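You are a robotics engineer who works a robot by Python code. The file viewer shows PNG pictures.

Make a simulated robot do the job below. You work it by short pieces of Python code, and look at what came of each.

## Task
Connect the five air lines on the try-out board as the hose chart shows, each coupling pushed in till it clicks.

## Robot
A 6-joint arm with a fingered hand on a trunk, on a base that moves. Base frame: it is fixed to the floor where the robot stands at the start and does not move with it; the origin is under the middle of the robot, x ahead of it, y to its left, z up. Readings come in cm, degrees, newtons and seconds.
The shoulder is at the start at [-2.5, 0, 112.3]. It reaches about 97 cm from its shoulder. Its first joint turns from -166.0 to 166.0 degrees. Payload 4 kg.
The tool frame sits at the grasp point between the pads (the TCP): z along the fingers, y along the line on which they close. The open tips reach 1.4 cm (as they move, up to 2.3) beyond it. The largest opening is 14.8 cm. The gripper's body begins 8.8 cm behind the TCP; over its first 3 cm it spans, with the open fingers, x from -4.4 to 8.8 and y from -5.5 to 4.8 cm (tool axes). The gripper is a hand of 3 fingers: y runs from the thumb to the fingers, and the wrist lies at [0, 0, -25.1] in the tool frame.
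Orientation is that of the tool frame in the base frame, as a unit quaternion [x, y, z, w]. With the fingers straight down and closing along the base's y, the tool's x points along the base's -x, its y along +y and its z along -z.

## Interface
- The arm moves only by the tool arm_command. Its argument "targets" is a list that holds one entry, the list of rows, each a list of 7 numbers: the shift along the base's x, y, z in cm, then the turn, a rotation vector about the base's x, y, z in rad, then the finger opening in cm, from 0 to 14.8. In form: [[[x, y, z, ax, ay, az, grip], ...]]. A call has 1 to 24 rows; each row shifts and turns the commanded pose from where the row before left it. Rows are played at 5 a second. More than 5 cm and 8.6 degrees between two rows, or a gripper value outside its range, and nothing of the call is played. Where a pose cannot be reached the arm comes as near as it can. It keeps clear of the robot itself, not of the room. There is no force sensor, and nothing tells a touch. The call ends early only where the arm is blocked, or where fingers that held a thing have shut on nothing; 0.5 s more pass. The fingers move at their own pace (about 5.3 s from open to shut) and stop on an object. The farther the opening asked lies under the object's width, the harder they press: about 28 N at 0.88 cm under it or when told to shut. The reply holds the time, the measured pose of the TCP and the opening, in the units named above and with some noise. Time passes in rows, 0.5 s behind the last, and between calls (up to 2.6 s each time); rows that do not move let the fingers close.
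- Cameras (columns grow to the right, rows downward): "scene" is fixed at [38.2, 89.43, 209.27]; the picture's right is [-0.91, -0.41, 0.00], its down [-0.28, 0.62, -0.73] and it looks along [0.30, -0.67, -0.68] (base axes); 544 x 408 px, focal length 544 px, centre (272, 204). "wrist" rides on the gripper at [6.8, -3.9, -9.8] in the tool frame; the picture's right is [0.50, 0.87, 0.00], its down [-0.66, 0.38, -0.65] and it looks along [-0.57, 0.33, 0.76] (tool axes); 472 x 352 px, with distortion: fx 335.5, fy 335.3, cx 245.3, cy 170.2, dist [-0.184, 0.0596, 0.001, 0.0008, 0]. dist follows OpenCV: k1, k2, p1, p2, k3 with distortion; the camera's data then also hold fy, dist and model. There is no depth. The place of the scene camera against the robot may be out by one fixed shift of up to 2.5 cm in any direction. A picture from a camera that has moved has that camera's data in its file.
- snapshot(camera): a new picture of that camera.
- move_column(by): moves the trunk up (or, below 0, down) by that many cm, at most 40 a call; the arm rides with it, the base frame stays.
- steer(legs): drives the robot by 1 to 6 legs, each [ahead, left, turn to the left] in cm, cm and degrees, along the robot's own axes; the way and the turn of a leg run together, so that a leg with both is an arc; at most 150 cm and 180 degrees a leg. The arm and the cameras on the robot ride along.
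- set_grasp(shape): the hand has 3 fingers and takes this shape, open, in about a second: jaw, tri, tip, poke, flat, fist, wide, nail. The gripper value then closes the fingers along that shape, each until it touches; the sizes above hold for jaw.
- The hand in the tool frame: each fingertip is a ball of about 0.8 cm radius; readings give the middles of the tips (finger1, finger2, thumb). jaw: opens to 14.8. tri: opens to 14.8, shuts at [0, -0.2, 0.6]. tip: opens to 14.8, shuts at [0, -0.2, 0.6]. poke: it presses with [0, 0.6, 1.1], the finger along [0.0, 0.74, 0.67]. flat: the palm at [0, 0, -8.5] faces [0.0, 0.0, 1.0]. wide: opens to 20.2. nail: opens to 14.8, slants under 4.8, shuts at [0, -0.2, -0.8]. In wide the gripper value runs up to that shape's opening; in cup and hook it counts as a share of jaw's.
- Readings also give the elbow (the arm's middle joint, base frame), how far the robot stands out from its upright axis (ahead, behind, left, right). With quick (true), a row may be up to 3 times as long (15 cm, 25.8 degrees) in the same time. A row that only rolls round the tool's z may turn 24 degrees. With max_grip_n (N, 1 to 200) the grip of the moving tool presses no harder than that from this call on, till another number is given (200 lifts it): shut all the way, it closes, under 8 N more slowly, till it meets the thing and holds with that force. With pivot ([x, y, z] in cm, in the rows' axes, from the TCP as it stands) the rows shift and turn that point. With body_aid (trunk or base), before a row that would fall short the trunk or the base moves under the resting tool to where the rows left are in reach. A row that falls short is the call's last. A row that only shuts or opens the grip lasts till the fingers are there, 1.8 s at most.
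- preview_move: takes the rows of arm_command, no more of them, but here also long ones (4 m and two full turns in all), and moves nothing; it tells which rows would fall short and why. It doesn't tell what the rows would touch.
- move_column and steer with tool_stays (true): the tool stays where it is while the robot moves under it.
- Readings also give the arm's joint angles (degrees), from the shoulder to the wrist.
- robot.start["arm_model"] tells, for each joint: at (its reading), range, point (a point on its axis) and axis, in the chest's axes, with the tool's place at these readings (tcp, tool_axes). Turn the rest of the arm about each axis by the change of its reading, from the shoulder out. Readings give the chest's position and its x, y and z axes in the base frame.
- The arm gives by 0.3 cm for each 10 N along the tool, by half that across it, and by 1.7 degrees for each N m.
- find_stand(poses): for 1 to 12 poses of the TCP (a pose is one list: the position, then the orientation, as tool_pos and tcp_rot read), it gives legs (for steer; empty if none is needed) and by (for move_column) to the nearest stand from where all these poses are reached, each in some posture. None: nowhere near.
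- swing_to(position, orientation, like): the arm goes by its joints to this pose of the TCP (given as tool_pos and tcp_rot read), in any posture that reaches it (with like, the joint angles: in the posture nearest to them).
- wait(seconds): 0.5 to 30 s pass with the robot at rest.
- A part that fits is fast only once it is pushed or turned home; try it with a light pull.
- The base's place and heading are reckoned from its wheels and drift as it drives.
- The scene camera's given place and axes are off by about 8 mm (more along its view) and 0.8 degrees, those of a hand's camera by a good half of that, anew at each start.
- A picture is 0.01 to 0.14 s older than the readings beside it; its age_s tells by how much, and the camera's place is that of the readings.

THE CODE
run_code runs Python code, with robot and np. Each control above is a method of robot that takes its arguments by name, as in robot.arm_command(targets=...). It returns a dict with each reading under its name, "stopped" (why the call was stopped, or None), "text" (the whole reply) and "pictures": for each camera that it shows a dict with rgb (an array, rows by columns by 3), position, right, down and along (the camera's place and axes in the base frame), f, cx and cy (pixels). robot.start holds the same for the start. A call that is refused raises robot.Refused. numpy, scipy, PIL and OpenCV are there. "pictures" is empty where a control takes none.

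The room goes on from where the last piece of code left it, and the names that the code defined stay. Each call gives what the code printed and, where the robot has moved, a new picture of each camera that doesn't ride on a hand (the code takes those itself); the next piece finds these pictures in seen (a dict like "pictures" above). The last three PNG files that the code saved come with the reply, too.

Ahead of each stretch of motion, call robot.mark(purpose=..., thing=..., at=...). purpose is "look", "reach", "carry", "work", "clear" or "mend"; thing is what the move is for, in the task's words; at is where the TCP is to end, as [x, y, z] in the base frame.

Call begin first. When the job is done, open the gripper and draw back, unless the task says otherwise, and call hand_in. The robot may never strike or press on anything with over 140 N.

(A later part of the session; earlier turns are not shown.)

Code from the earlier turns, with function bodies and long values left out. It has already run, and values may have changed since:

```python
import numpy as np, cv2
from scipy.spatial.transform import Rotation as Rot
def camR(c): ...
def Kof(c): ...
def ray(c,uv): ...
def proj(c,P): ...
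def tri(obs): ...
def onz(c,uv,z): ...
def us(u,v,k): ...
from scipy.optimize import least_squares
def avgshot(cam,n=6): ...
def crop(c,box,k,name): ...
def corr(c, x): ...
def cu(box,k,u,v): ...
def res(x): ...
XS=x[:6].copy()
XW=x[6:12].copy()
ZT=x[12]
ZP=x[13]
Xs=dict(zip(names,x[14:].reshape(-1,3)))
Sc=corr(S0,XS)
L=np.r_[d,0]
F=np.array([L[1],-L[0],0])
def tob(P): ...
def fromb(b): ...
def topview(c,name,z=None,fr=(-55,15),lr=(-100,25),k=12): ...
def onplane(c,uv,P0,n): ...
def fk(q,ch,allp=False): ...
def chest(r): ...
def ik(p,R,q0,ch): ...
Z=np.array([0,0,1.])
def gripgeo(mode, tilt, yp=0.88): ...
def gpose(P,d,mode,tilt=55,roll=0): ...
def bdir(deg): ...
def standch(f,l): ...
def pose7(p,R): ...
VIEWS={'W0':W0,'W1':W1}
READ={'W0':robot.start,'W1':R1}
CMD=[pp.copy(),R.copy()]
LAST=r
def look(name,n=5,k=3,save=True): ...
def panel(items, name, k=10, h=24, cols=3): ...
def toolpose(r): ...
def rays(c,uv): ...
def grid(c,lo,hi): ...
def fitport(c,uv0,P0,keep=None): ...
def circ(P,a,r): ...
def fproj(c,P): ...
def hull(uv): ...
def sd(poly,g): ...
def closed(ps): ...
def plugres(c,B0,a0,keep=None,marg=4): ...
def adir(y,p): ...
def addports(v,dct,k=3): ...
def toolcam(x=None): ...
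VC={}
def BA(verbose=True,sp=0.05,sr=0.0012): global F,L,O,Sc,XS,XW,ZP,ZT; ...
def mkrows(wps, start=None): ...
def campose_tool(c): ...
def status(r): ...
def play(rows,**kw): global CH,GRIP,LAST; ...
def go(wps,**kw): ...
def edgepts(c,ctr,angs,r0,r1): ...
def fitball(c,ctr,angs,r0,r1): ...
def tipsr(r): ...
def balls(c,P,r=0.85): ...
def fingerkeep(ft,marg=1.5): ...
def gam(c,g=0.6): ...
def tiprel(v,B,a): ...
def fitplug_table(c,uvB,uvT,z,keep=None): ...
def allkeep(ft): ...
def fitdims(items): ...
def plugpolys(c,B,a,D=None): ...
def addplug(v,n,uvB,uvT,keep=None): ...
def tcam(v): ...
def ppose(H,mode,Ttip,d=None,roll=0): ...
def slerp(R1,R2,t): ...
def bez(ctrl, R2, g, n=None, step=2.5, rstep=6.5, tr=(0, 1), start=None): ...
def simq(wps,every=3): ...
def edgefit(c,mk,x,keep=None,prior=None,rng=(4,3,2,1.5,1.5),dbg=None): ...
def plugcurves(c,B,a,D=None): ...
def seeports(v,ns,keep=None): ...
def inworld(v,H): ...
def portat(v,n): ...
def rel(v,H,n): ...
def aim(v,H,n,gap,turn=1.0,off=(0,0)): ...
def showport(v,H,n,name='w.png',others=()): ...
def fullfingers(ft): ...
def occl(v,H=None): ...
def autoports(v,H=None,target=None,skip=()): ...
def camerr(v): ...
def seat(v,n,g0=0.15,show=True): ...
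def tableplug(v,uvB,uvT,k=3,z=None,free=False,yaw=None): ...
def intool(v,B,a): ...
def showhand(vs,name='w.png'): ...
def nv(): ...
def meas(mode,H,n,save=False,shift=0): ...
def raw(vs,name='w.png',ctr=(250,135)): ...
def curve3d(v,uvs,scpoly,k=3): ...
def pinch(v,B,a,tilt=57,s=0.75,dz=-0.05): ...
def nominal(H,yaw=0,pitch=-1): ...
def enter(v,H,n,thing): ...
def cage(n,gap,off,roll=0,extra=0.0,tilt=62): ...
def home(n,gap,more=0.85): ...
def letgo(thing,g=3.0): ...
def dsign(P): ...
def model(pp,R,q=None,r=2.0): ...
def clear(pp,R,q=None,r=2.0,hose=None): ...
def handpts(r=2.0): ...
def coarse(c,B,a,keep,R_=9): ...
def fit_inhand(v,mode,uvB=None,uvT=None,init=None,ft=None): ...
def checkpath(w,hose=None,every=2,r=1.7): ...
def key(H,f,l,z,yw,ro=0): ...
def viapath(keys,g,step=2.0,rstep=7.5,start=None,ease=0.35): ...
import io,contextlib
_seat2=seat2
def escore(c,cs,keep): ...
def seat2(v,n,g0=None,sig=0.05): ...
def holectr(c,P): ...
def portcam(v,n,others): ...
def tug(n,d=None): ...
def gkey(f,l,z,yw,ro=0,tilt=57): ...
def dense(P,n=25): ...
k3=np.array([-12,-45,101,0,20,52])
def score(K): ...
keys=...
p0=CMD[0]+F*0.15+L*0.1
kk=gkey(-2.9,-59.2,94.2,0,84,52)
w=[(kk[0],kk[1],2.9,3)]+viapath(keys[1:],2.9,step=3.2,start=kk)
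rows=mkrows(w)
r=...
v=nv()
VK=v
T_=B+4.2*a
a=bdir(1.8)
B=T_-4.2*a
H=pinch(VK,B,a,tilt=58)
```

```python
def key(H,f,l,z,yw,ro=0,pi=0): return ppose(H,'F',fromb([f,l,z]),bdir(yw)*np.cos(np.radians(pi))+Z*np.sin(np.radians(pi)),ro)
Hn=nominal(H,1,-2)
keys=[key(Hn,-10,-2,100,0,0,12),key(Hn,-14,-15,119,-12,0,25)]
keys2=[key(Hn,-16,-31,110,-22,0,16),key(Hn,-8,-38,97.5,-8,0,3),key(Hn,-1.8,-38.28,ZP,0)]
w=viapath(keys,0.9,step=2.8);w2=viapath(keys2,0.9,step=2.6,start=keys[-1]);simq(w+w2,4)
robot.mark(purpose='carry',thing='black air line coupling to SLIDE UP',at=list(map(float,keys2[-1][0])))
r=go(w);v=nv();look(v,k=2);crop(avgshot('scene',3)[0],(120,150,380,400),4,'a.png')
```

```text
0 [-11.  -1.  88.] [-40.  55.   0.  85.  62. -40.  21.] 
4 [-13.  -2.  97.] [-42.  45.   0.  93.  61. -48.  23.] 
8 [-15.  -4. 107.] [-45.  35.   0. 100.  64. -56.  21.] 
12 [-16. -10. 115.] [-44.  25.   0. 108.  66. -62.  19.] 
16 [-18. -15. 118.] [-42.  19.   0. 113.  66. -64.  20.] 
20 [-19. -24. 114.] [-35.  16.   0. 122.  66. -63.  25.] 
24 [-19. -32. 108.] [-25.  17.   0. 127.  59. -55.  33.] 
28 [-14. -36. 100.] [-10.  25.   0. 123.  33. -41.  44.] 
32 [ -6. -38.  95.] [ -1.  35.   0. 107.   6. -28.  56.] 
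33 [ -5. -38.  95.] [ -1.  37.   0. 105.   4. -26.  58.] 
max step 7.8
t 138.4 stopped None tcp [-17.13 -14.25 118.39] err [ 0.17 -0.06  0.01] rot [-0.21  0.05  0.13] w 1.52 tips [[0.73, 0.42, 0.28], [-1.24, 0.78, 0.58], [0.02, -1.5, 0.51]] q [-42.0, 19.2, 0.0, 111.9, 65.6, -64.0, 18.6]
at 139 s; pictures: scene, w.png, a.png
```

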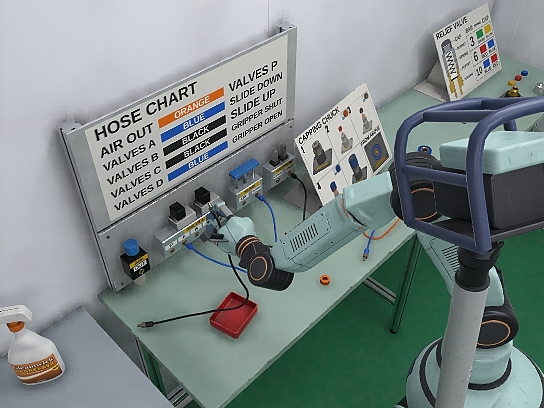

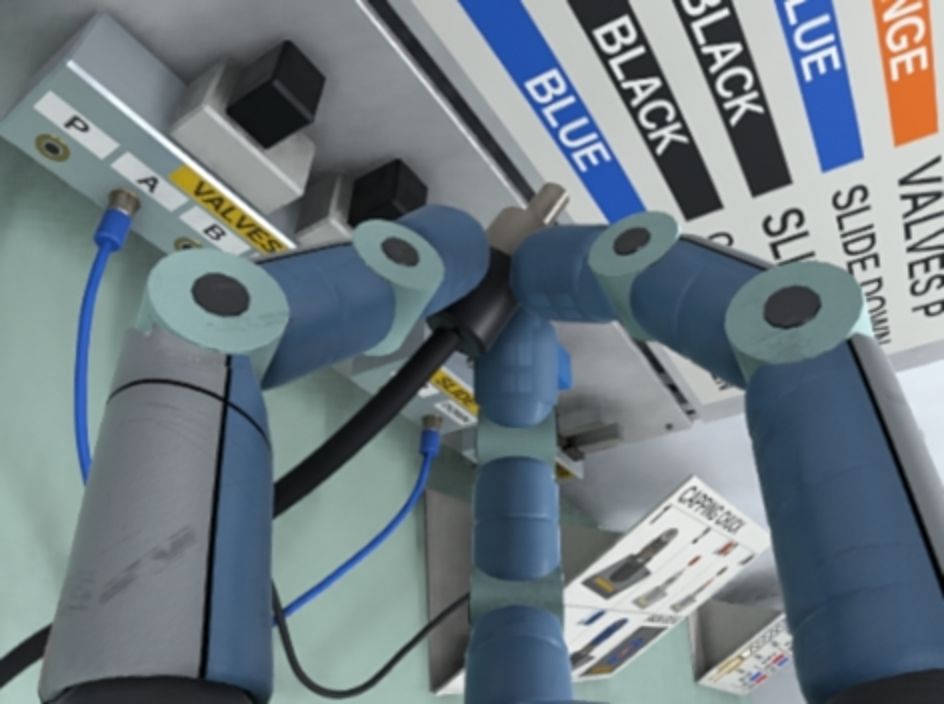

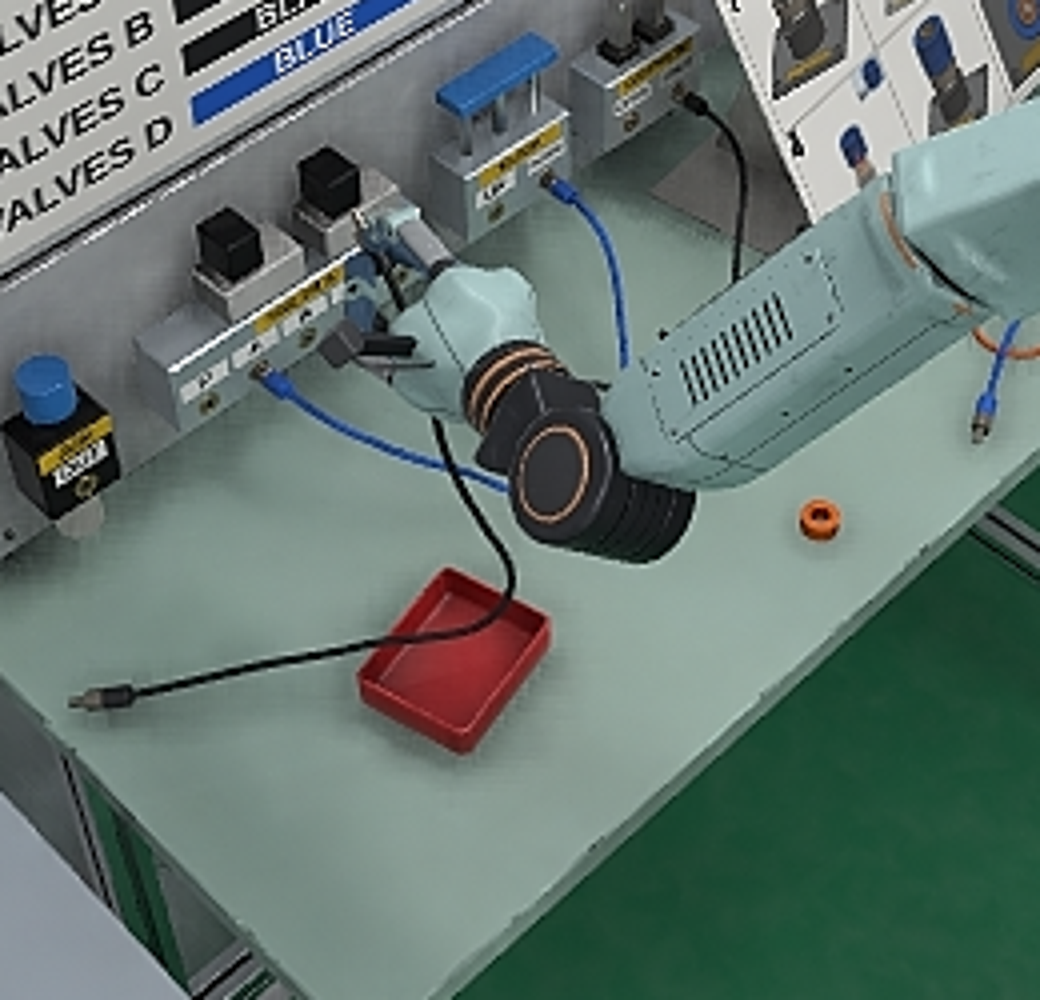

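```python
H=fit_inhand(v,'F',init=H);Hn=nominal(H,-1,0)
keys2=[key(Hn,-15,-36,110,-22,0,16),key(Hn,-7,-39,97.5,-6,0,3),key(Hn,-1.8,-38.28,ZP,0)]
r=go(viapath(keys2,0.9,step=2.6));v,H,e=meas('F',H,'UP',save=True);showport(v,H,'UP','a.png')
```

```text
W63 s 0.95 delta 0.09 yaw 3.0 pitch 2.8 tip [1.13 0.45 3.16] px [276.23  95.11] dists [1.48, 1.3, 1.31] rms 0.29 n 59
t 146.1 stopped None tcp [ -5.01 -38.2   95.13] err [ 0.08  0.07 -0.03] rot [-0.1   0.01 -0.01] w 1.34 tips [[0.62, 0.28, 0.37], [-1.17, 0.82, 0.55], [0.04, -1.35, 0.63]] q [0.2, 36.1, 0.0, 103.7, -2.3, -22.6, 61.4]
W64 s 1.00 delta 0.30 yaw -0.2 pitch 5.2 tip [1.02 0.64 3.21] px [278.49  98.47] dists [1.43, 1.3, 1.25] rms 0.15 n 57
W64 ports {'UP': [0.4, -0.1]}
tip-port (f,l,z) [-1.69  0.14  0.08] yaw,pitch [0.8  5.18]
camerr [ 0.08  0.13 -0.04]
at 146 s; pictures: scene, w.png, a.png
```

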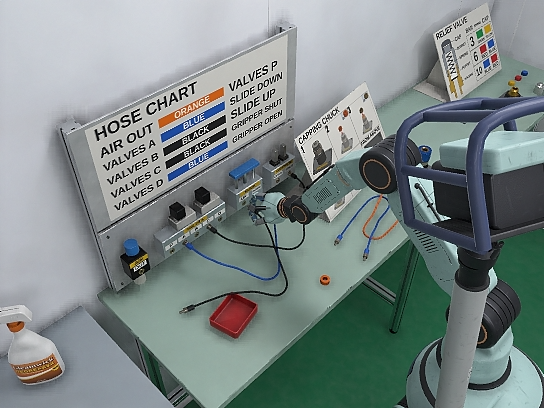

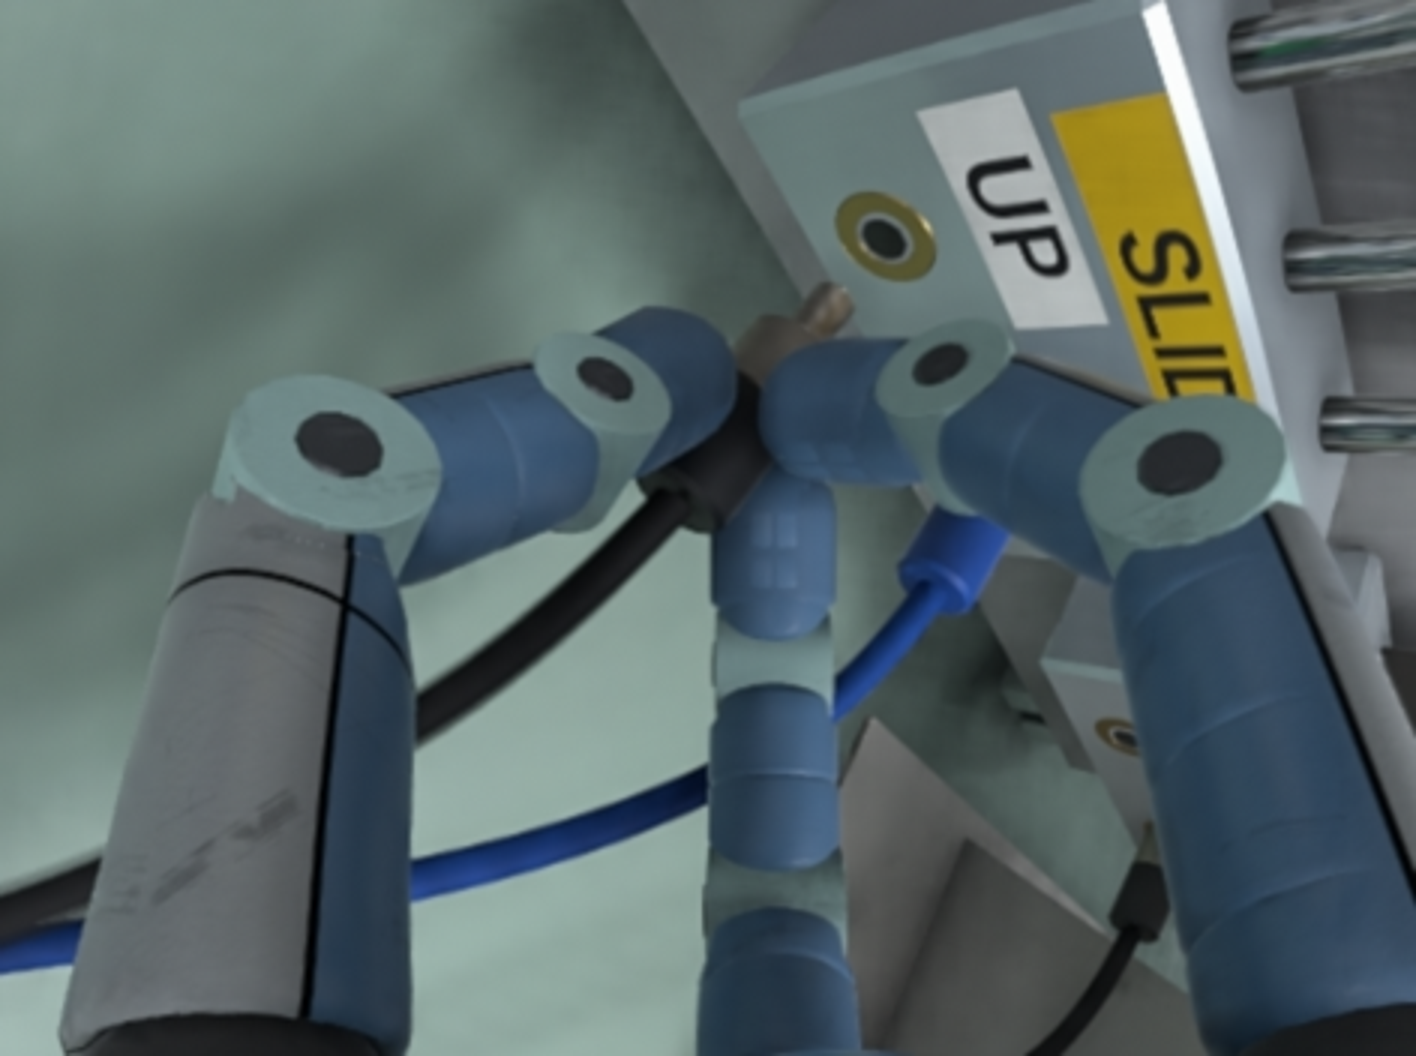

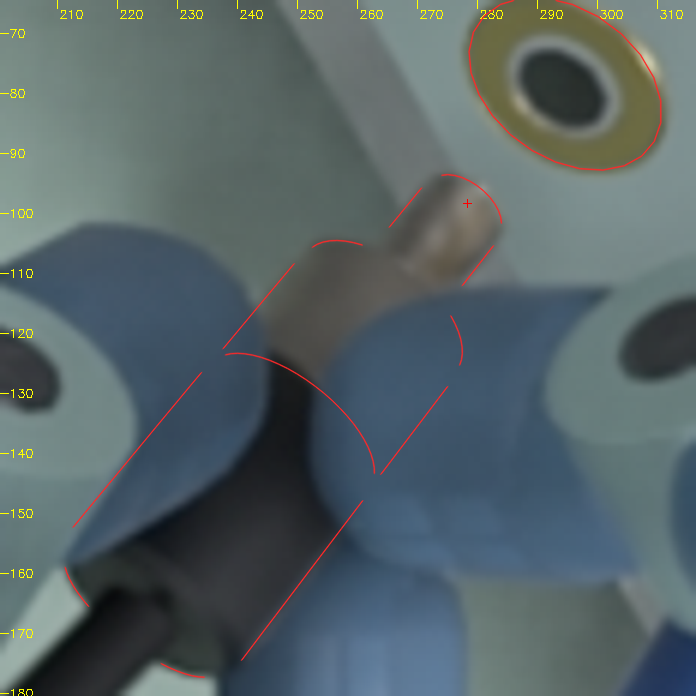

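```python
def enter(v,H,n,thing,turn=0.8):
    pp,R=aim(v,H,n,0.35,turn=turn);go([(pp,R,0.9,3)]);v1,H1,e=meas('F',H,n)
    enter.off=np.array([F,L,Z])@((campose_tool(VIEWS[v1])[0]+toolpose(LAST)[0])/2-CMD[0])
    if np.hypot(e@L,e@Z)>0.45 or edgefit.rms>0.4 or e@F>-0.05: showport(v1,H1,n);print('CHECK');return v1,H1,False
    pp,R=aim(v1,H1,n,0.08,turn=0.4)
    robot.mark(purpose='work',thing=thing,at=list(map(float,pp+F*1.3)))
    go([(pp,R,0.9,2),(pp+F*1.2,R,0.9,4)]);v2=nv();look(v2,save=False);camerr(v2);t=seat2(v2,n,0.55)
    showport(v1,H1,n,'a.png');panel([t,t[:2]],'w.png',k=4,h=50);return v2,H1,True
v,H,ok=enter(v,H,'UP','black coupling into SLIDE UP',0.7);print(enter.off)
```

```text
tip-port (f,l,z) [-1.69  0.14  0.08] yaw,pitch [0.8  5.18]
t 150.2 stopped None tcp [ -3.48 -38.32  95.09] err [ 0.21  0.06 -0.2 ] rot [0.03 0.03 0.11] w 1.54 tips [[0.78, 0.37, 0.29], [-1.32, 0.7, 0.5], [0.01, -1.51, 0.55]] q [0.1, 36.9, 0.0, 98.4, -1.4, -14.6, 61.0]
W65 s 0.95 delta 0.07 yaw 0.6 pitch 7.8 tip [1.22 0.64 2.95] px [281.43  97.79] dists [1.43, 1.28, 1.3] rms 0.15 n 64
W65 ports {'UP': [-0.1, 1.3]}
tip-port (f,l,z) [-0.44  0.15  0.32] yaw,pitch [1.23 4.29]
camerr [ 0.09  0.09 -0.09]
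tip-port (f,l,z) [-0.44  0.15  0.32] yaw,pitch [1.23 4.29]
t 152.0 stopped None tcp [ -2.45 -38.53  95.11] err [-0.34 -0.03  0.05] rot [0.22 0.03 0.25] w 1.51 tips [[0.52, 0.12, 0.08], [-1.31, 0.61, 0.53], [0.06, -1.53, 0.56]] q [0.2, 38.3, 0.0, 94.3, -1.8, -9.9, 62.0]
camerr [-0.31  0.02  0.07]
W66 UP gap -0.27 yaw,pitch [-0.59  4.84] rms 0.17 20 port shift [ 0.   -0.04  0.07]
 tips s,l,up [[0.81, -0.03, 1.4], [0.19, -1.36, 0.13], [0.27, 1.17, 0.21]]
[ 0.15  0.07 -0.15]
at 152 s; pictures: scene, a.png, w.png
```

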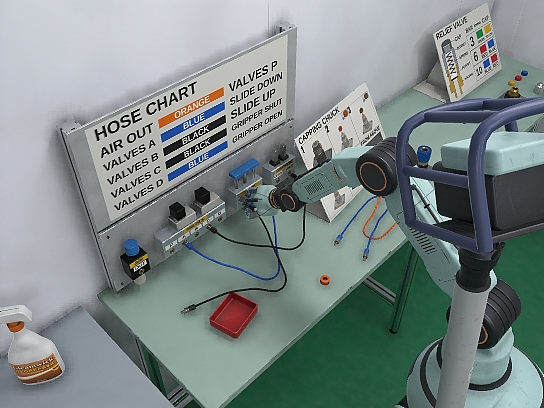

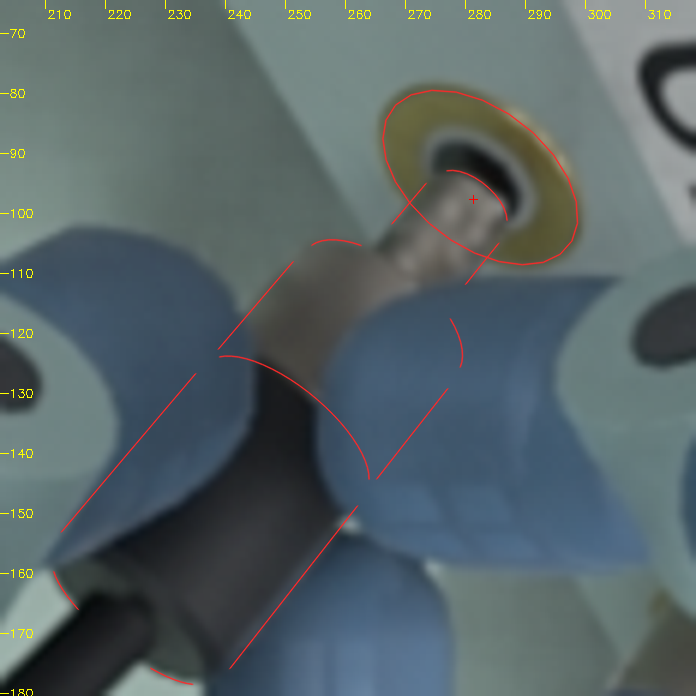

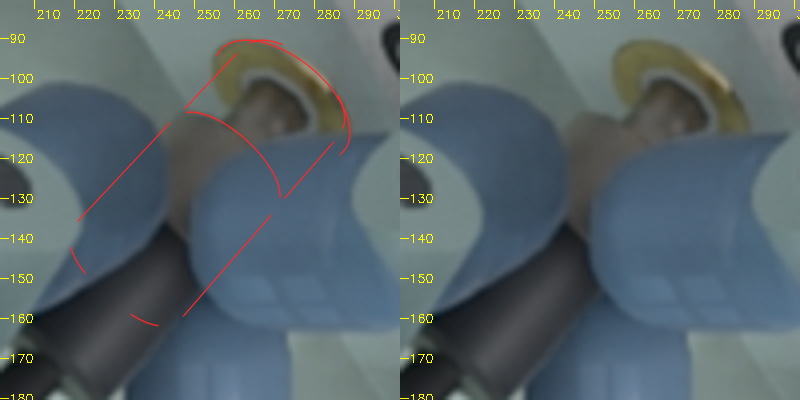

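```python
def seat2(v,n,g0=None,sig=0.05):
    best=None;kf=fingerkeep(READ[v]['fingertips'])[0]
    for g in(-0.12,0.1,0.3,0.5,0.7,0.9,1.1):
        with contextlib.redirect_stdout(io.StringIO()) as f: t=_seat2(v,n,g,sig)
        s=escore(VIEWS[v],t[2][:-1],kf)
        if best is None or s>best[0]: best=(s,t,f.getvalue(),seat2.gap)
    print(best[2],end='');seat2.gap=best[3];return best[1]
t=seat2(v,'UP',sig=.15);H2=fit_inhand(v,'F',init=(H[0]-H[1]*.6,H[1]));rel(v,H2,'UP');panel([t,t[:2]],'w.png',k=6,h=58)
```

```text
W66 UP gap 0.86 yaw,pitch [0.47 6.15] rms 0.16 30 port shift [ 0.   -0.04  0.07]
 tips s,l,up [[1.98, 0.01, 1.44], [1.31, -1.31, 0.19], [1.43, 1.21, 0.26]]
W66 s 1.30 delta 0.34 yaw 5.0 pitch 17.5 tip [1.23 0.37 2.5 ] px [277.08  99.72] dists [1.47, 1.28, 1.32] rms 0.31 n 58
tip-port (f,l,z) [0.29 0.11 0.31] yaw,pitch [ 4.82 12.12]
at 152 s; pictures: w.png
```

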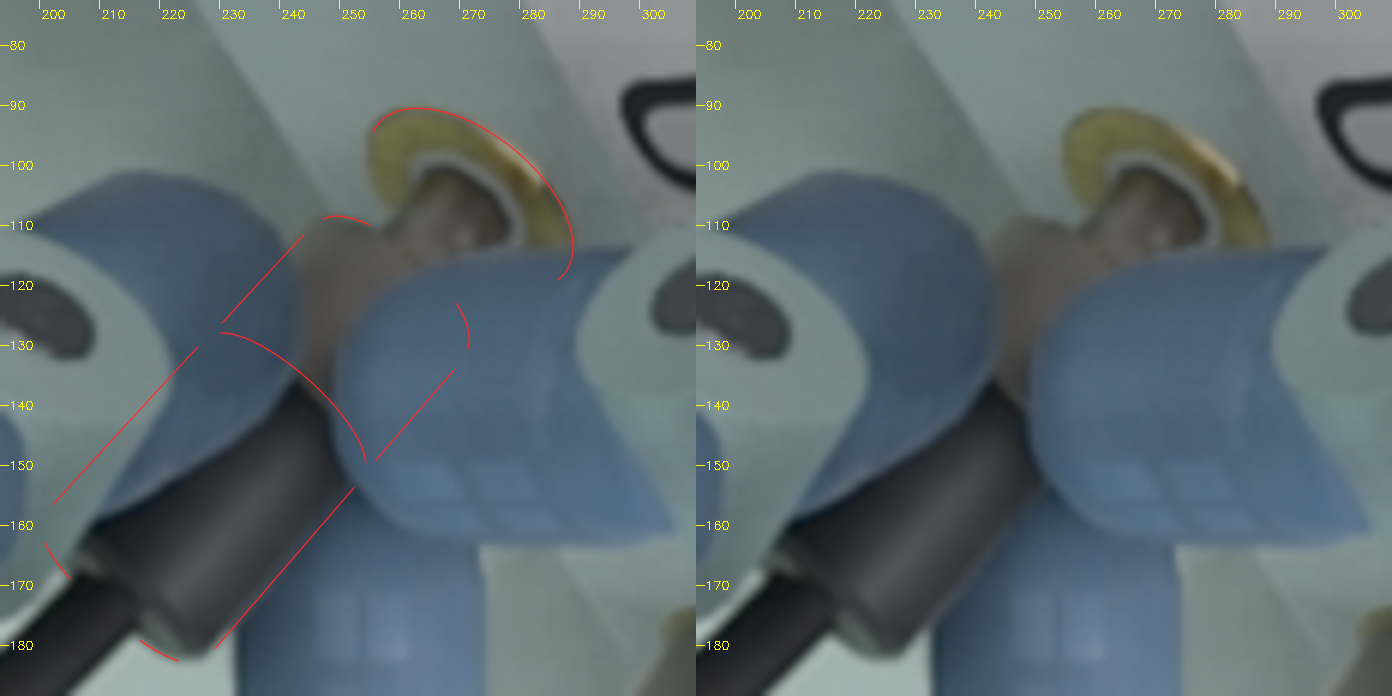

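```python
r=go([(CMD[0]+Z*0.5-F*0.12+L*0.08,CMD[1],0.9,3)]);v=nv();look(v,save=False);camerr(v);t=seat2(v,'UP',sig=.15);panel([t,t[:2]],'w.png',k=5,h=54)
```

```text
t 152.9 stopped None tcp [ -2.17 -38.51  95.39] err [ 0.06 -0.09 -0.17] rot [ 0.18  0.12 -0.03] w 1.5 tips [[0.37, 0.09, 0.13], [-1.08, 0.68, 0.52], [0.04, -1.37, 0.54]] q [0.2, 38.0, 0.0, 94.1, -1.3, -9.4, 61.5]
camerr [-0.04  0.05 -0.15]
W67 UP gap 0.69 yaw,pitch [-0.43 -2.65] rms 0.30 28 port shift [-0.   -0.02 -0.02]
 tips s,l,up [[1.7, 0.02, 1.38], [1.43, -1.21, 0.37], [1.39, 1.13, 0.33]]
at 153 s; pictures: scene, w.png
```

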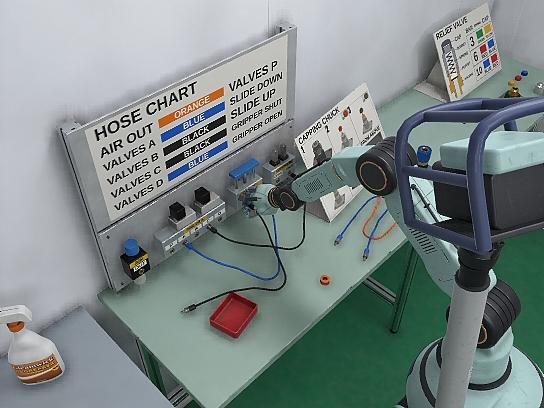

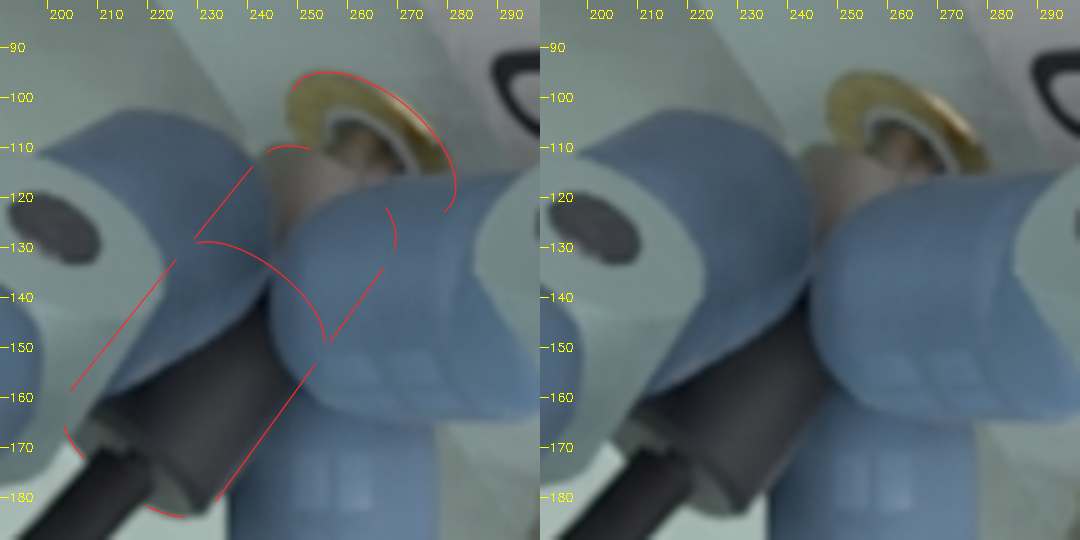

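```python
def cage(n,gap,off,roll=0,tilt=62,hold=3,g=2.5):
    up=Rot.from_rotvec(-F*np.radians(roll)).apply(Z)
    pp,R=gpose(Xs[n]-F*(3+gap-0.7)-up*0.58-Z*0.05-np.array(off)@np.array([F,L,Z]),F,'F',tilt,roll);p0=CMD[0]
    go([(p0-F*0.3,CMD[1],g,1),(p0-F*0.33,CMD[1],g,hold),(pp,R,g,3)]);v=nv();look(v,save=False);camerr(v);cage.t=seat2(v,n,gap);return v
r=go([(CMD[0]-Z*0.14+F*0.55,CMD[1],0.9,3)]);v=nv();look(v,save=False);camerr(v);ts=[seat2(v,'UP',sig=.15)]
if 0.3<seat2.gap<0.6: v=cage('UP',0.5,(0.13,0.07,-0.06),hold=2);ts.append(cage.t)
panel(ts+[t[:2] for t in ts],'w.png',k=4,h=50,cols=2)
```

```text
t 154.0 stopped None tcp [ -1.98 -38.39  95.36] err [-0.3   0.03 -0.06] rot [-0.14  0.13  0.07] w 1.56 tips [[0.37, 0.09, 0.13], [-1.08, 0.68, 0.52], [0.04, -1.37, 0.54]] q [0.0, 38.5, 0.0, 93.2, 0.6, -9.0, 59.6]
camerr [-0.31  0.09 -0.03]
W68 UP gap 0.55 yaw,pitch [-0.39 -1.05] rms 0.22 24 port shift [-0.   -0.01 -0.06]
 tips s,l,up [[1.87, 0.06, 1.45], [1.57, -1.18, 0.46], [1.53, 1.15, 0.4]]
t 155.7 stopped None tcp [ -2.86 -38.18  94.52] err [ 0.19  0.17 -0.13] rot [ 0.12  0.12 -0.04] w 2.41 tips [[1.67, 0.87, 0.49], [-1.73, 1.05, 0.64], [-0.01, -1.94, 0.58]] q [-0.1, 40.3, 0.0, 102.0, 0.4, -32.0, 59.9]
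camerr [ 0.2   0.12 -0.01]
W69 UP gap 0.47 yaw,pitch [0.94 4.2 ] rms 0.16 81 port shift [0.   0.01 0.14]
 tips s,l,up [[2.08, 0.15, 1.87], [0.65, -1.68, -0.62], [0.65, 1.76, -0.59]]
at 156 s; pictures: scene, w.png
```

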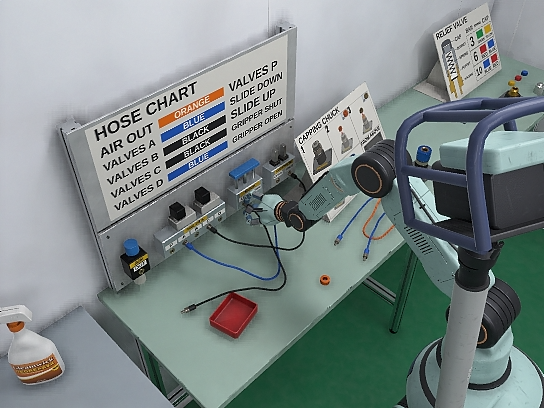

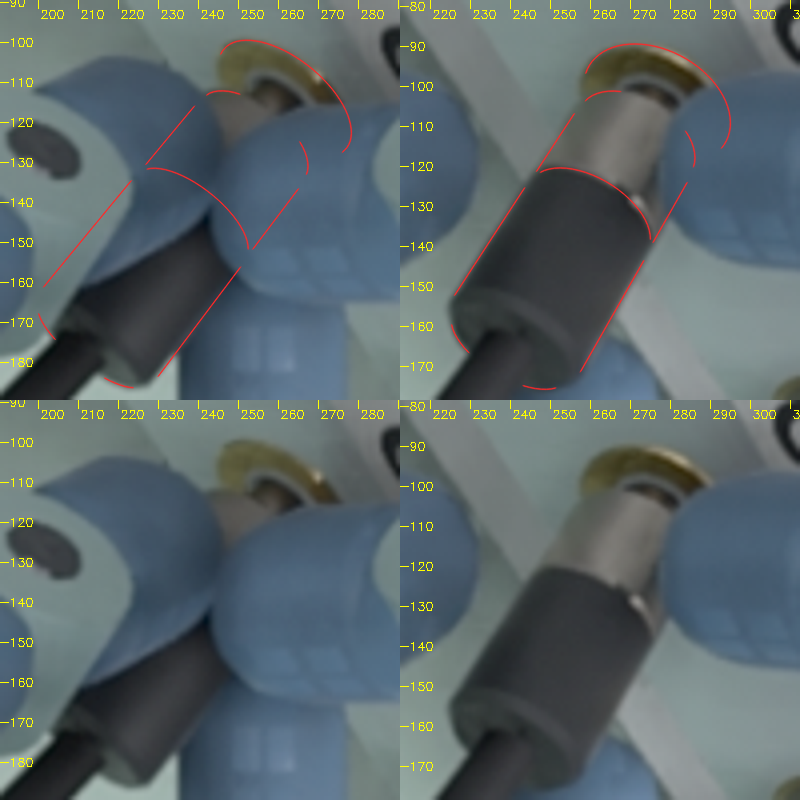

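```python
v=home('UP',0.48);panel([home.t,home.t[:2]],'w.png',k=4,h=50)
ok=seat2.gap<0.07 and tug('UP')
Sn=corr(avgshot('scene',5)[0],XS)
Bk,ak=fitplug_table(Sn,(194,306.5),(181,312),ZT);print(tob(Bk),np.degrees(np.arctan2(ak@L,ak@F)))
TR=np.array([tri([(Sc,us(*a_,3)),(VC['W1'],us(*b_,3))])[0] for a_,b_ in[((628,960),(1115,490)),((696,877),(990,457)),((773,921),(1035,360)),((710,1000),(1176,400))]]);print(tob(TR))
panel([(Sn,fproj(Sn,Bk)[0],closed(plugpolys(Sn,Bk,ak)))],'a.png',k=10,h=20)
```

```text
t 157.8 stopped None tcp [ -2.03 -38.32  94.7 ] err [-0.31  0.03  0.05] rot [ 0.23 -0.01  0.16] w 1.27 tips [[0.99, 0.65, 0.49], [-1.17, 0.69, 0.6], [-0.05, -1.29, 0.47]] q [0.0, 41.1, 0.0, 100.0, 0.2, -30.8, 60.0]
camerr [-0.46  0.1   0.11]
W70 UP gap -0.04 yaw,pitch [ 1.92 -0.32] rms 0.15 39 port shift [-0.   -0.03  0.04]
 tips s,l,up [[1.77, 0.03, 1.37], [0.97, -1.06, -0.33], [0.92, 1.22, -0.28]]
t 158.6 stopped None tcp [ -2.27 -38.38  94.71] err [ 0.41 -0.02  0.06] rot [ 0.16 -0.45 -0.13] w 1.27 tips [[0.99, 0.65, 0.49], [-1.21, 0.79, 0.61], [-0.05, -1.29, 0.47]] q [0.0, 40.8, 0.0, 100.9, 0.2, -31.8, 60.1]
camerr [0.31 0.14 0.06]
W71 UP gap 0.00 yaw,pitch [ 2.31 -0.41] rms 0.26 39 port shift [-0.   -0.04 -0.05]
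 tips s,l,up [[1.61, 0.1, 1.41], [0.83, -1.09, -0.28], [0.78, 1.3, -0.24]]
TUG UP True 0.36
[-14.11  -6.24  85.71] 79.14501764026606
[[-21.27  -5.42  87.53]
 [-18.99 -15.65  87.85]
 [-26.77 -17.7   86.92]
 [-29.61  -7.61  87.87]]
at 159 s; pictures: scene, w.png, t.png, a.png
```

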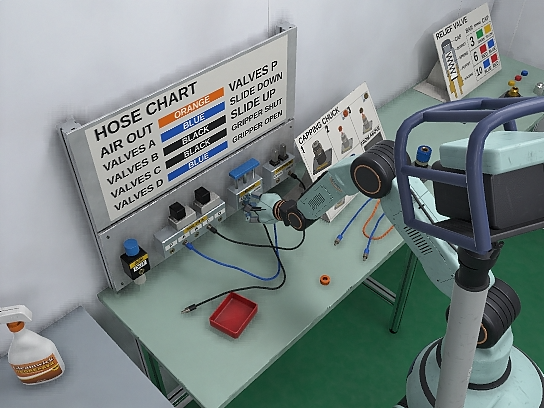

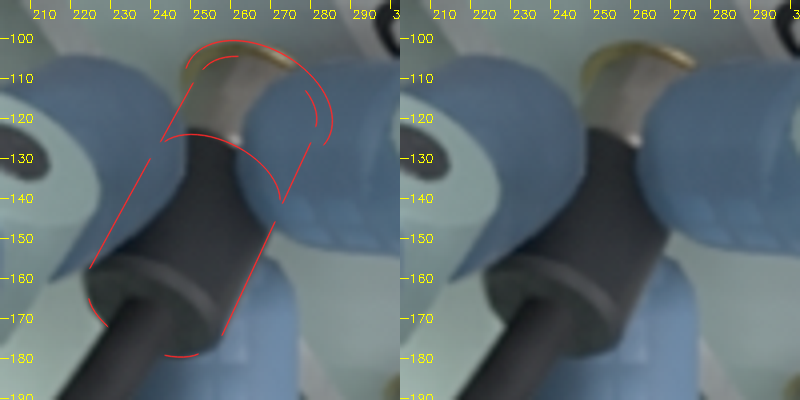

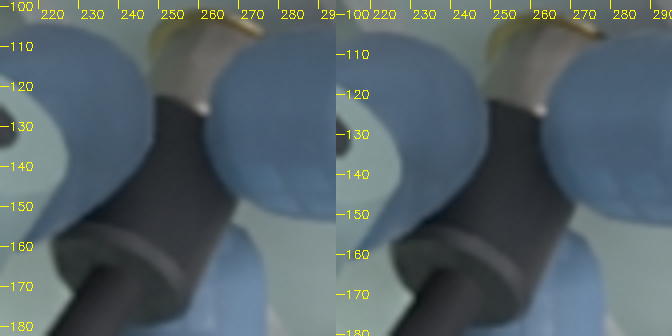

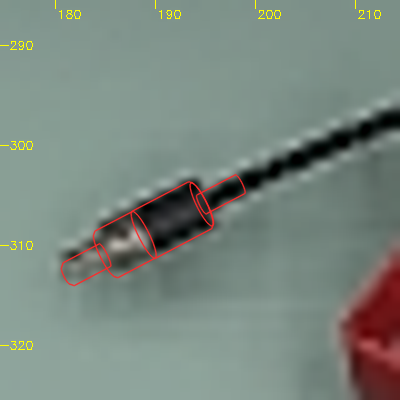

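```python
letgo('black coupling in SLIDE UP')
ah=bdir(84);lf=np.cross(Z,ah);PG=Bk+ak*0.75;pp,R2=gpose(PG+Z*2.4-ah*1.8-lf*0.8,ah,'F',58)
robot.mark(purpose='reach',thing='other coupling of the second black air line',at=list(map(float,gpose(PG,ah,'F',58)[0])))
w=viapath([(CMD[0]+Z*4-F*2.5,CMD[1]),gkey(-11,-22,101,45),gkey(-13.3,-9,94,80),(pp,R2)],2.9,step=3);checkpath(w,None,4)
r=go(w);v=nv();look(v);VK=v
c=corr(VIEWS[v],XW);B,a=tableplug(v,*coarse(c,Bk,ak,occl(v),12),k=0);panel([tableplug.t],'a.png',k=5,h=45)
```

```text
t 160.1 stopped None tcp [ -2.21 -38.34  94.5 ] err [ 0.16  0.01 -0.15] rot [0.19 0.07 0.14] w 3.22 tips [[1.98, 1.16, 0.57], [-2.19, 1.3, 0.61], [-0.04, -2.28, 0.72]] q [0.0, 41.0, 0.0, 100.5, 0.2, -31.2, 60.0]
0 [ -3. -38.  96.] [ -0.  39.   0. 102.   0. -31.  60.] sign 13.1(f2) table 8.7(f2) board 0.8(f1) 
4 [ -8. -33. 101.] [ -0.  28.   0. 112. -25. -29.  75.] sign 16.6(f2) table 14.1(th) board 6.2(f1) 
8 [-11. -23. 102.] [ -2.  28.   0. 105. -74. -35. 105.] sign 23.0(wrist) table 15.2(th) board 9.1(f1) 
12 [-13. -13.  99.] [  -6.   39.    0.   90. -100.  -49.  115.] sign 22.1(wrist) table 12.0(f2) board 9.3(f2) 
16 [-13.  -8.  90.] [  -9.   54.    0.   76. -104.  -56.  111.] sign 22.7(wrist) table 3.3(f2) board 9.2(f2) 
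17 [-13.  -7.  89.] [  -9.   56.    0.   75. -104.  -56.  111.] sign 22.7(wrist) table 2.3(f2) board 9.6(wrist) 
t 164.2 stopped None tcp [-13.22  -7.4   89.09] err [ 0.14  0.02 -0.08] rot [ 0.16 -0.01 -0.18] w 2.85 tips [[1.9, 1.04, 0.65], [-2.03, 1.1, 0.59], [0.03, -2.18, 0.66]] q [-9.1, 56.1, 0.0, 74.1, -103.8, -56.2, 110.5]
W72 plug B [-14.19  -5.77  85.71] yaw 67.5 pitch -0.0 rms 0.30 55
at 164 s; pictures: scene, w.png, a.png
```

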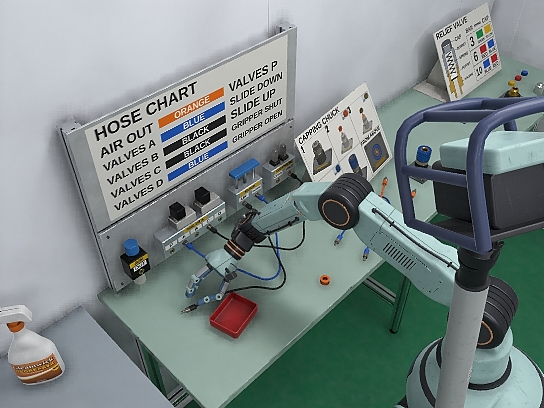

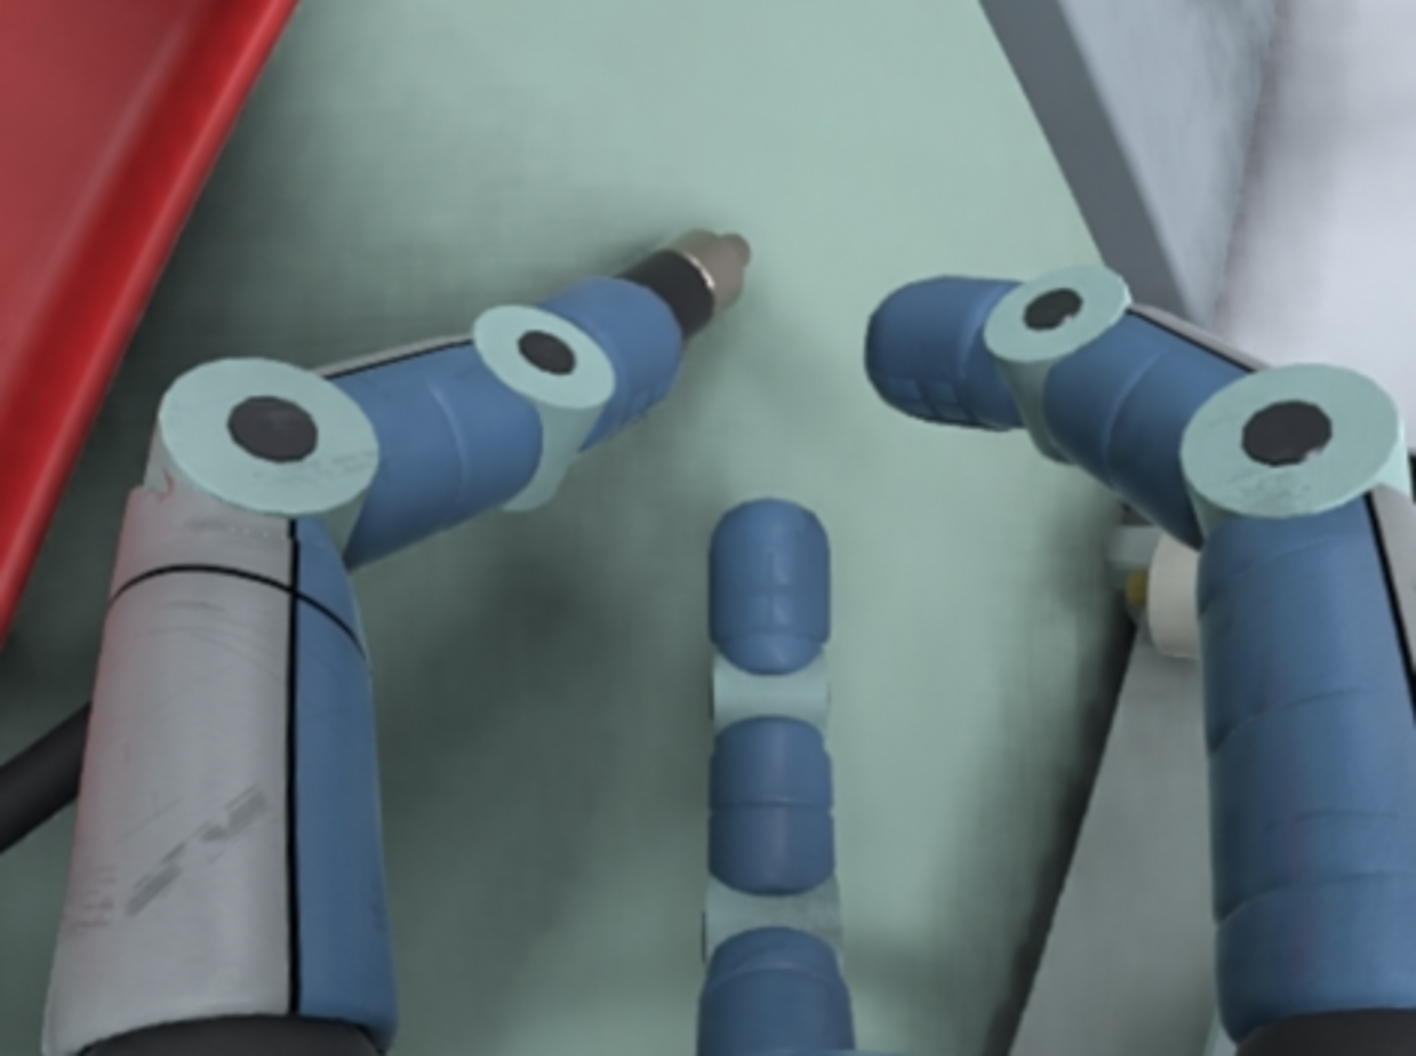

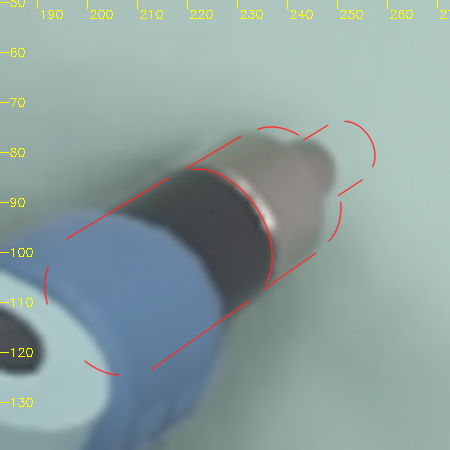

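```python
def restmk(x):
    a=adir(x[2],x[3]);low=min(s*a[2]-r_*np.cos(x[3]) for s,r_ in((-2.95,.72),(-0.03,.71),(1.15,.33)));C=np.r_[x[:2],ZT-.72-low];return C-3*a,a
def restplug(v,uvS,uvT,k=0,keep=None):
    # uvS: centre of the sleeve's front, uvT: centre of the tip
    c=corr(VIEWS[v],XW) if isinstance(v,str) else v;kp=(occl(v) if isinstance(v,str) else (lambda g:np.ones(len(g),bool))) if keep is None else keep;best=None
    if k: uvS,uvT=us(*uvS,k),us(*uvT,k)
    for p0 in(0,-0.12,-0.25,-0.4):
        C=onz(c,uvS,ZT);T=onz(c,uvT,ZT)
        x=least_squares(lambda x:np.r_[(fproj(c,[restmk(x)[0]+s*restmk(x)[1] for s in(1.8,4.2)])-[uvS,uvT]).ravel(),(x[3]-p0)/.03],np.r_[C[:2],np.arctan2(*(T-C)[1::-1]),p0]).x
        x=edgefit(c,restmk,x,kp,None,rng=(3,2,1.5,1.5));B,a=restmk(x);cs=[fproj(c,k_) for k_ in plugcurves(c,B,a)];s=escore(c,cs,kp)
        print(tob(B),'yaw %.1f pitch %.1f'%(np.degrees(np.arctan2(a@L,a@F)),np.degrees(x[3])),'rms %.2f'%edgefit.rms,round(s))
        if best is None or s>best[0]: best=(s,B,a,cs)
    restplug.t=(gam(c,.8),fproj(c,best[1]+2*best[2])[0],best[3]);return best[1],best[2]
B,a=restplug(v,(224,98),(243.5,84))
Sn=corr(avgshot('scene',5)[0],XS)
panel([restplug.t],'a.png',k=6,h=40);panel([(Sn,fproj(Sn,B)[0],closed(plugpolys(Sn,B,a)))],'b.png',k=12,h=16)
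c=corr(VIEWS[v],XW)
print([tob(P).round(1) for P in curve3d(v,[(85,735),(0,815)],[(194,306.5),(214,297.5),(228,292.5),(240,291),(260,293)])])
print('tray rim',[tob(onz(c,us(*uv,3),87.8)).round(1) for uv in[(295,5),(170,255),(5,640)]])
```

```text
[-14.41  -6.    86.33] yaw 65.8 pitch -12.7 rms 0.30 624
[-14.41  -6.    86.33] yaw 65.9 pitch -12.7 rms 0.32 624
[-14.41  -6.    86.33] yaw 65.8 pitch -12.7 rms 0.31 624
[-14.41  -6.    86.33] yaw 65.8 pitch -12.7 rms 0.31 624
[array([-17.8, -14. ,  87.3]), array([-18. , -15. ,  87.1])]
tray rim [array([-20.6,  -7.1,  87.8]), array([-19.8, -10. ,  87.8]), array([-19. , -13.6,  87.8])]
at 164 s; pictures: a.png, b.png
```

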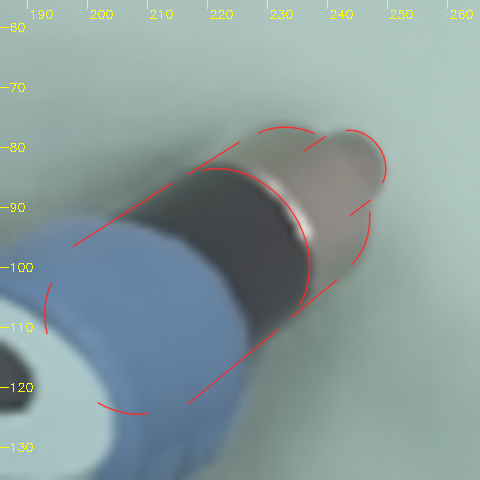

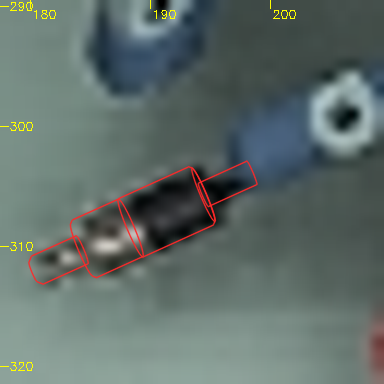

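```python
def pinch2(v,B,a,tilt=58,s=0.75,dl=-0.05,roll=0,dyaw=0,via=None):
    e=campose_tool(VIEWS[v])[0]-CMD[0];e[2]=0;ah=Rot.from_euler('z',dyaw,degrees=True).apply(a)
    pp,R=gpose(B+a*s+Z*dl-e,ah,'F',tilt,roll)
    w=viapath([(pp+Z*1.9-ah*0.6+(0 if via is None else via),R),(pp+Z*0.3,R)],2.8,step=1.2)+[(pp,R,2.3,2),(pp,R,0.9,1)]
    go(w,max_grip_n=10)
    v2=nv();look(v2,k=2);tiprel(v2,B+a*s,a);H=fit_inhand(v2,'F',init=intool(v2,B,a));showhand([(v2,H)],'a.png');return H
H=pinch2(v,B,a,roll=-12,dyaw=2,dl=-0.08)
```

```text
t 166.7 stopped None tcp [-13.86  -5.38  86.91] err [ 0.13 -0.08 -0.2 ] rot [ 0.2   0.17 -0.17] w 2.2 tips [[0.71, 0.43, 0.08], [-1.11, 0.78, 0.22], [-0.09, -1.42, 0.29]] q [-14.7, 52.5, 0.0, 78.6, -109.4, -40.6, 138.0]
camerr [ 0.18  0.03 -0.06]
[ 0.49 -0.37  1.4 ]
[-0.1  -1.3   0.08]
[-0.24  1.05  0.38]
W73 s 0.76 delta 0.12 yaw 0.6 pitch -4.3 tip [0.86 0.47 3.28] px [273.22  98.59] dists [1.5, 1.24, 1.2] rms 0.23 n 67
at 167 s; pictures: scene, w.png, a.png
```

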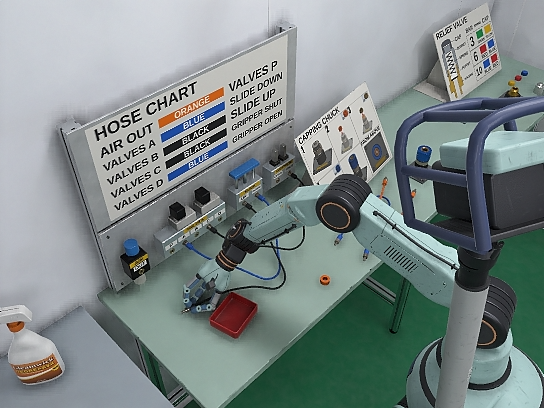

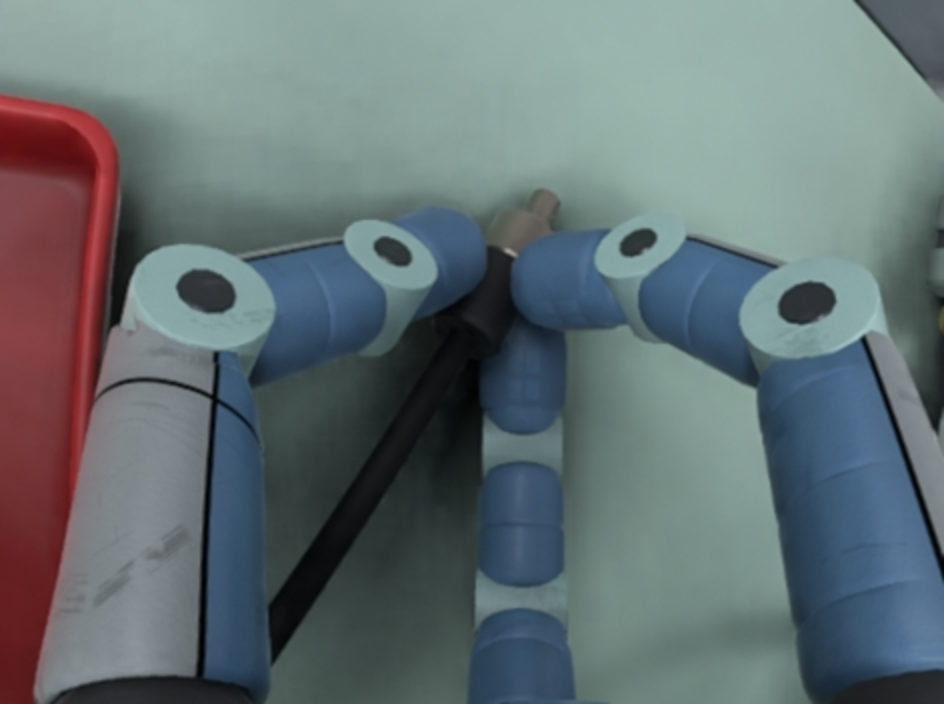

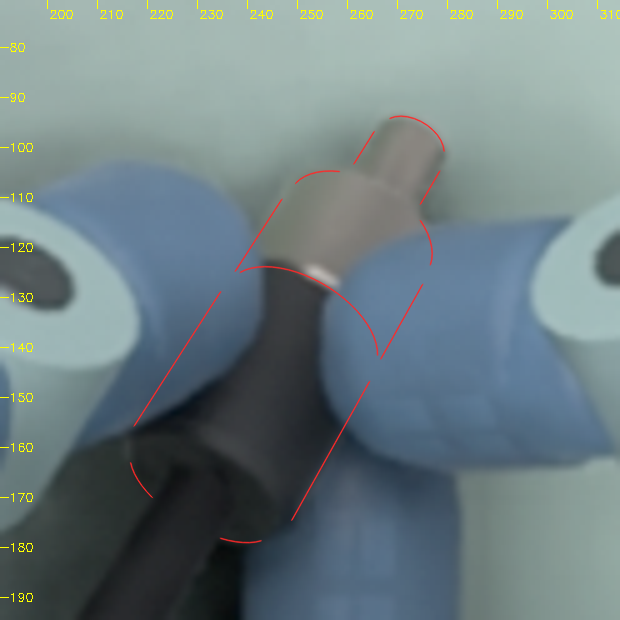

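```python
Hn=nominal(H,2,-2)
keys=[key(Hn,-12,-4.5,93,62,-4,0),key(Hn,-9,-14,99,28,0,8),key(Hn,-4.5,-19.4,95.8,2,0,2),key(Hn,-1.8,-19.5,ZP,0)]
w=viapath(keys,0.9,step=2.2);simq(w,4)
robot.mark(purpose='carry',thing='black air line coupling to VALVES B',at=list(map(float,keys[-1][0])))
r=go(w);v,H,e=meas('F',H,'B',save=True);showport(v,H,'B','a.png')
```

```text
0 [-14.  -5.  88.] [ -15.   51.    0.   81. -106.  -40.  135.] 
4 [-13.  -8.  95.] [-13.  40.   0.  99. -71. -39. 100.] 
8 [-12. -15.  99.] [-15.  32.   0. 114. -22. -39.  69.] 
12 [ -9. -19.  97.] [-22.  35.   0. 107.  34. -33.  38.] 
15 [ -5. -19.  95.] [-21.  41.   0.  96.  49. -29.  26.] 
max step 14.3
t 170.4 stopped None tcp [ -4.91 -19.53  95.02] err [ 0.18 -0.03  0.04] rot [-0.09  0.12 -0.03] w 1.76 tips [[0.78, 0.45, 0.32], [-1.21, 0.84, 0.46], [-0.02, -1.57, 0.51]] q [-21.4, 41.0, 0.0, 95.9, 49.1, -28.4, 25.4]
W74 s 0.87 delta 0.08 yaw 1.7 pitch -2.1 tip [0.94 0.42 3.32] px [273.3   96.31] dists [1.53, 1.35, 1.34] rms 0.25 n 67
W74 ports {'B': [-1.0, 1.4]}
tip-port (f,l,z) [-1.63  0.05 -0.19] yaw,pitch [-0.24 -0.26]
camerr [ 0.12 -0.02 -0.15]
at 170 s; pictures: scene, w.png, a.png
```

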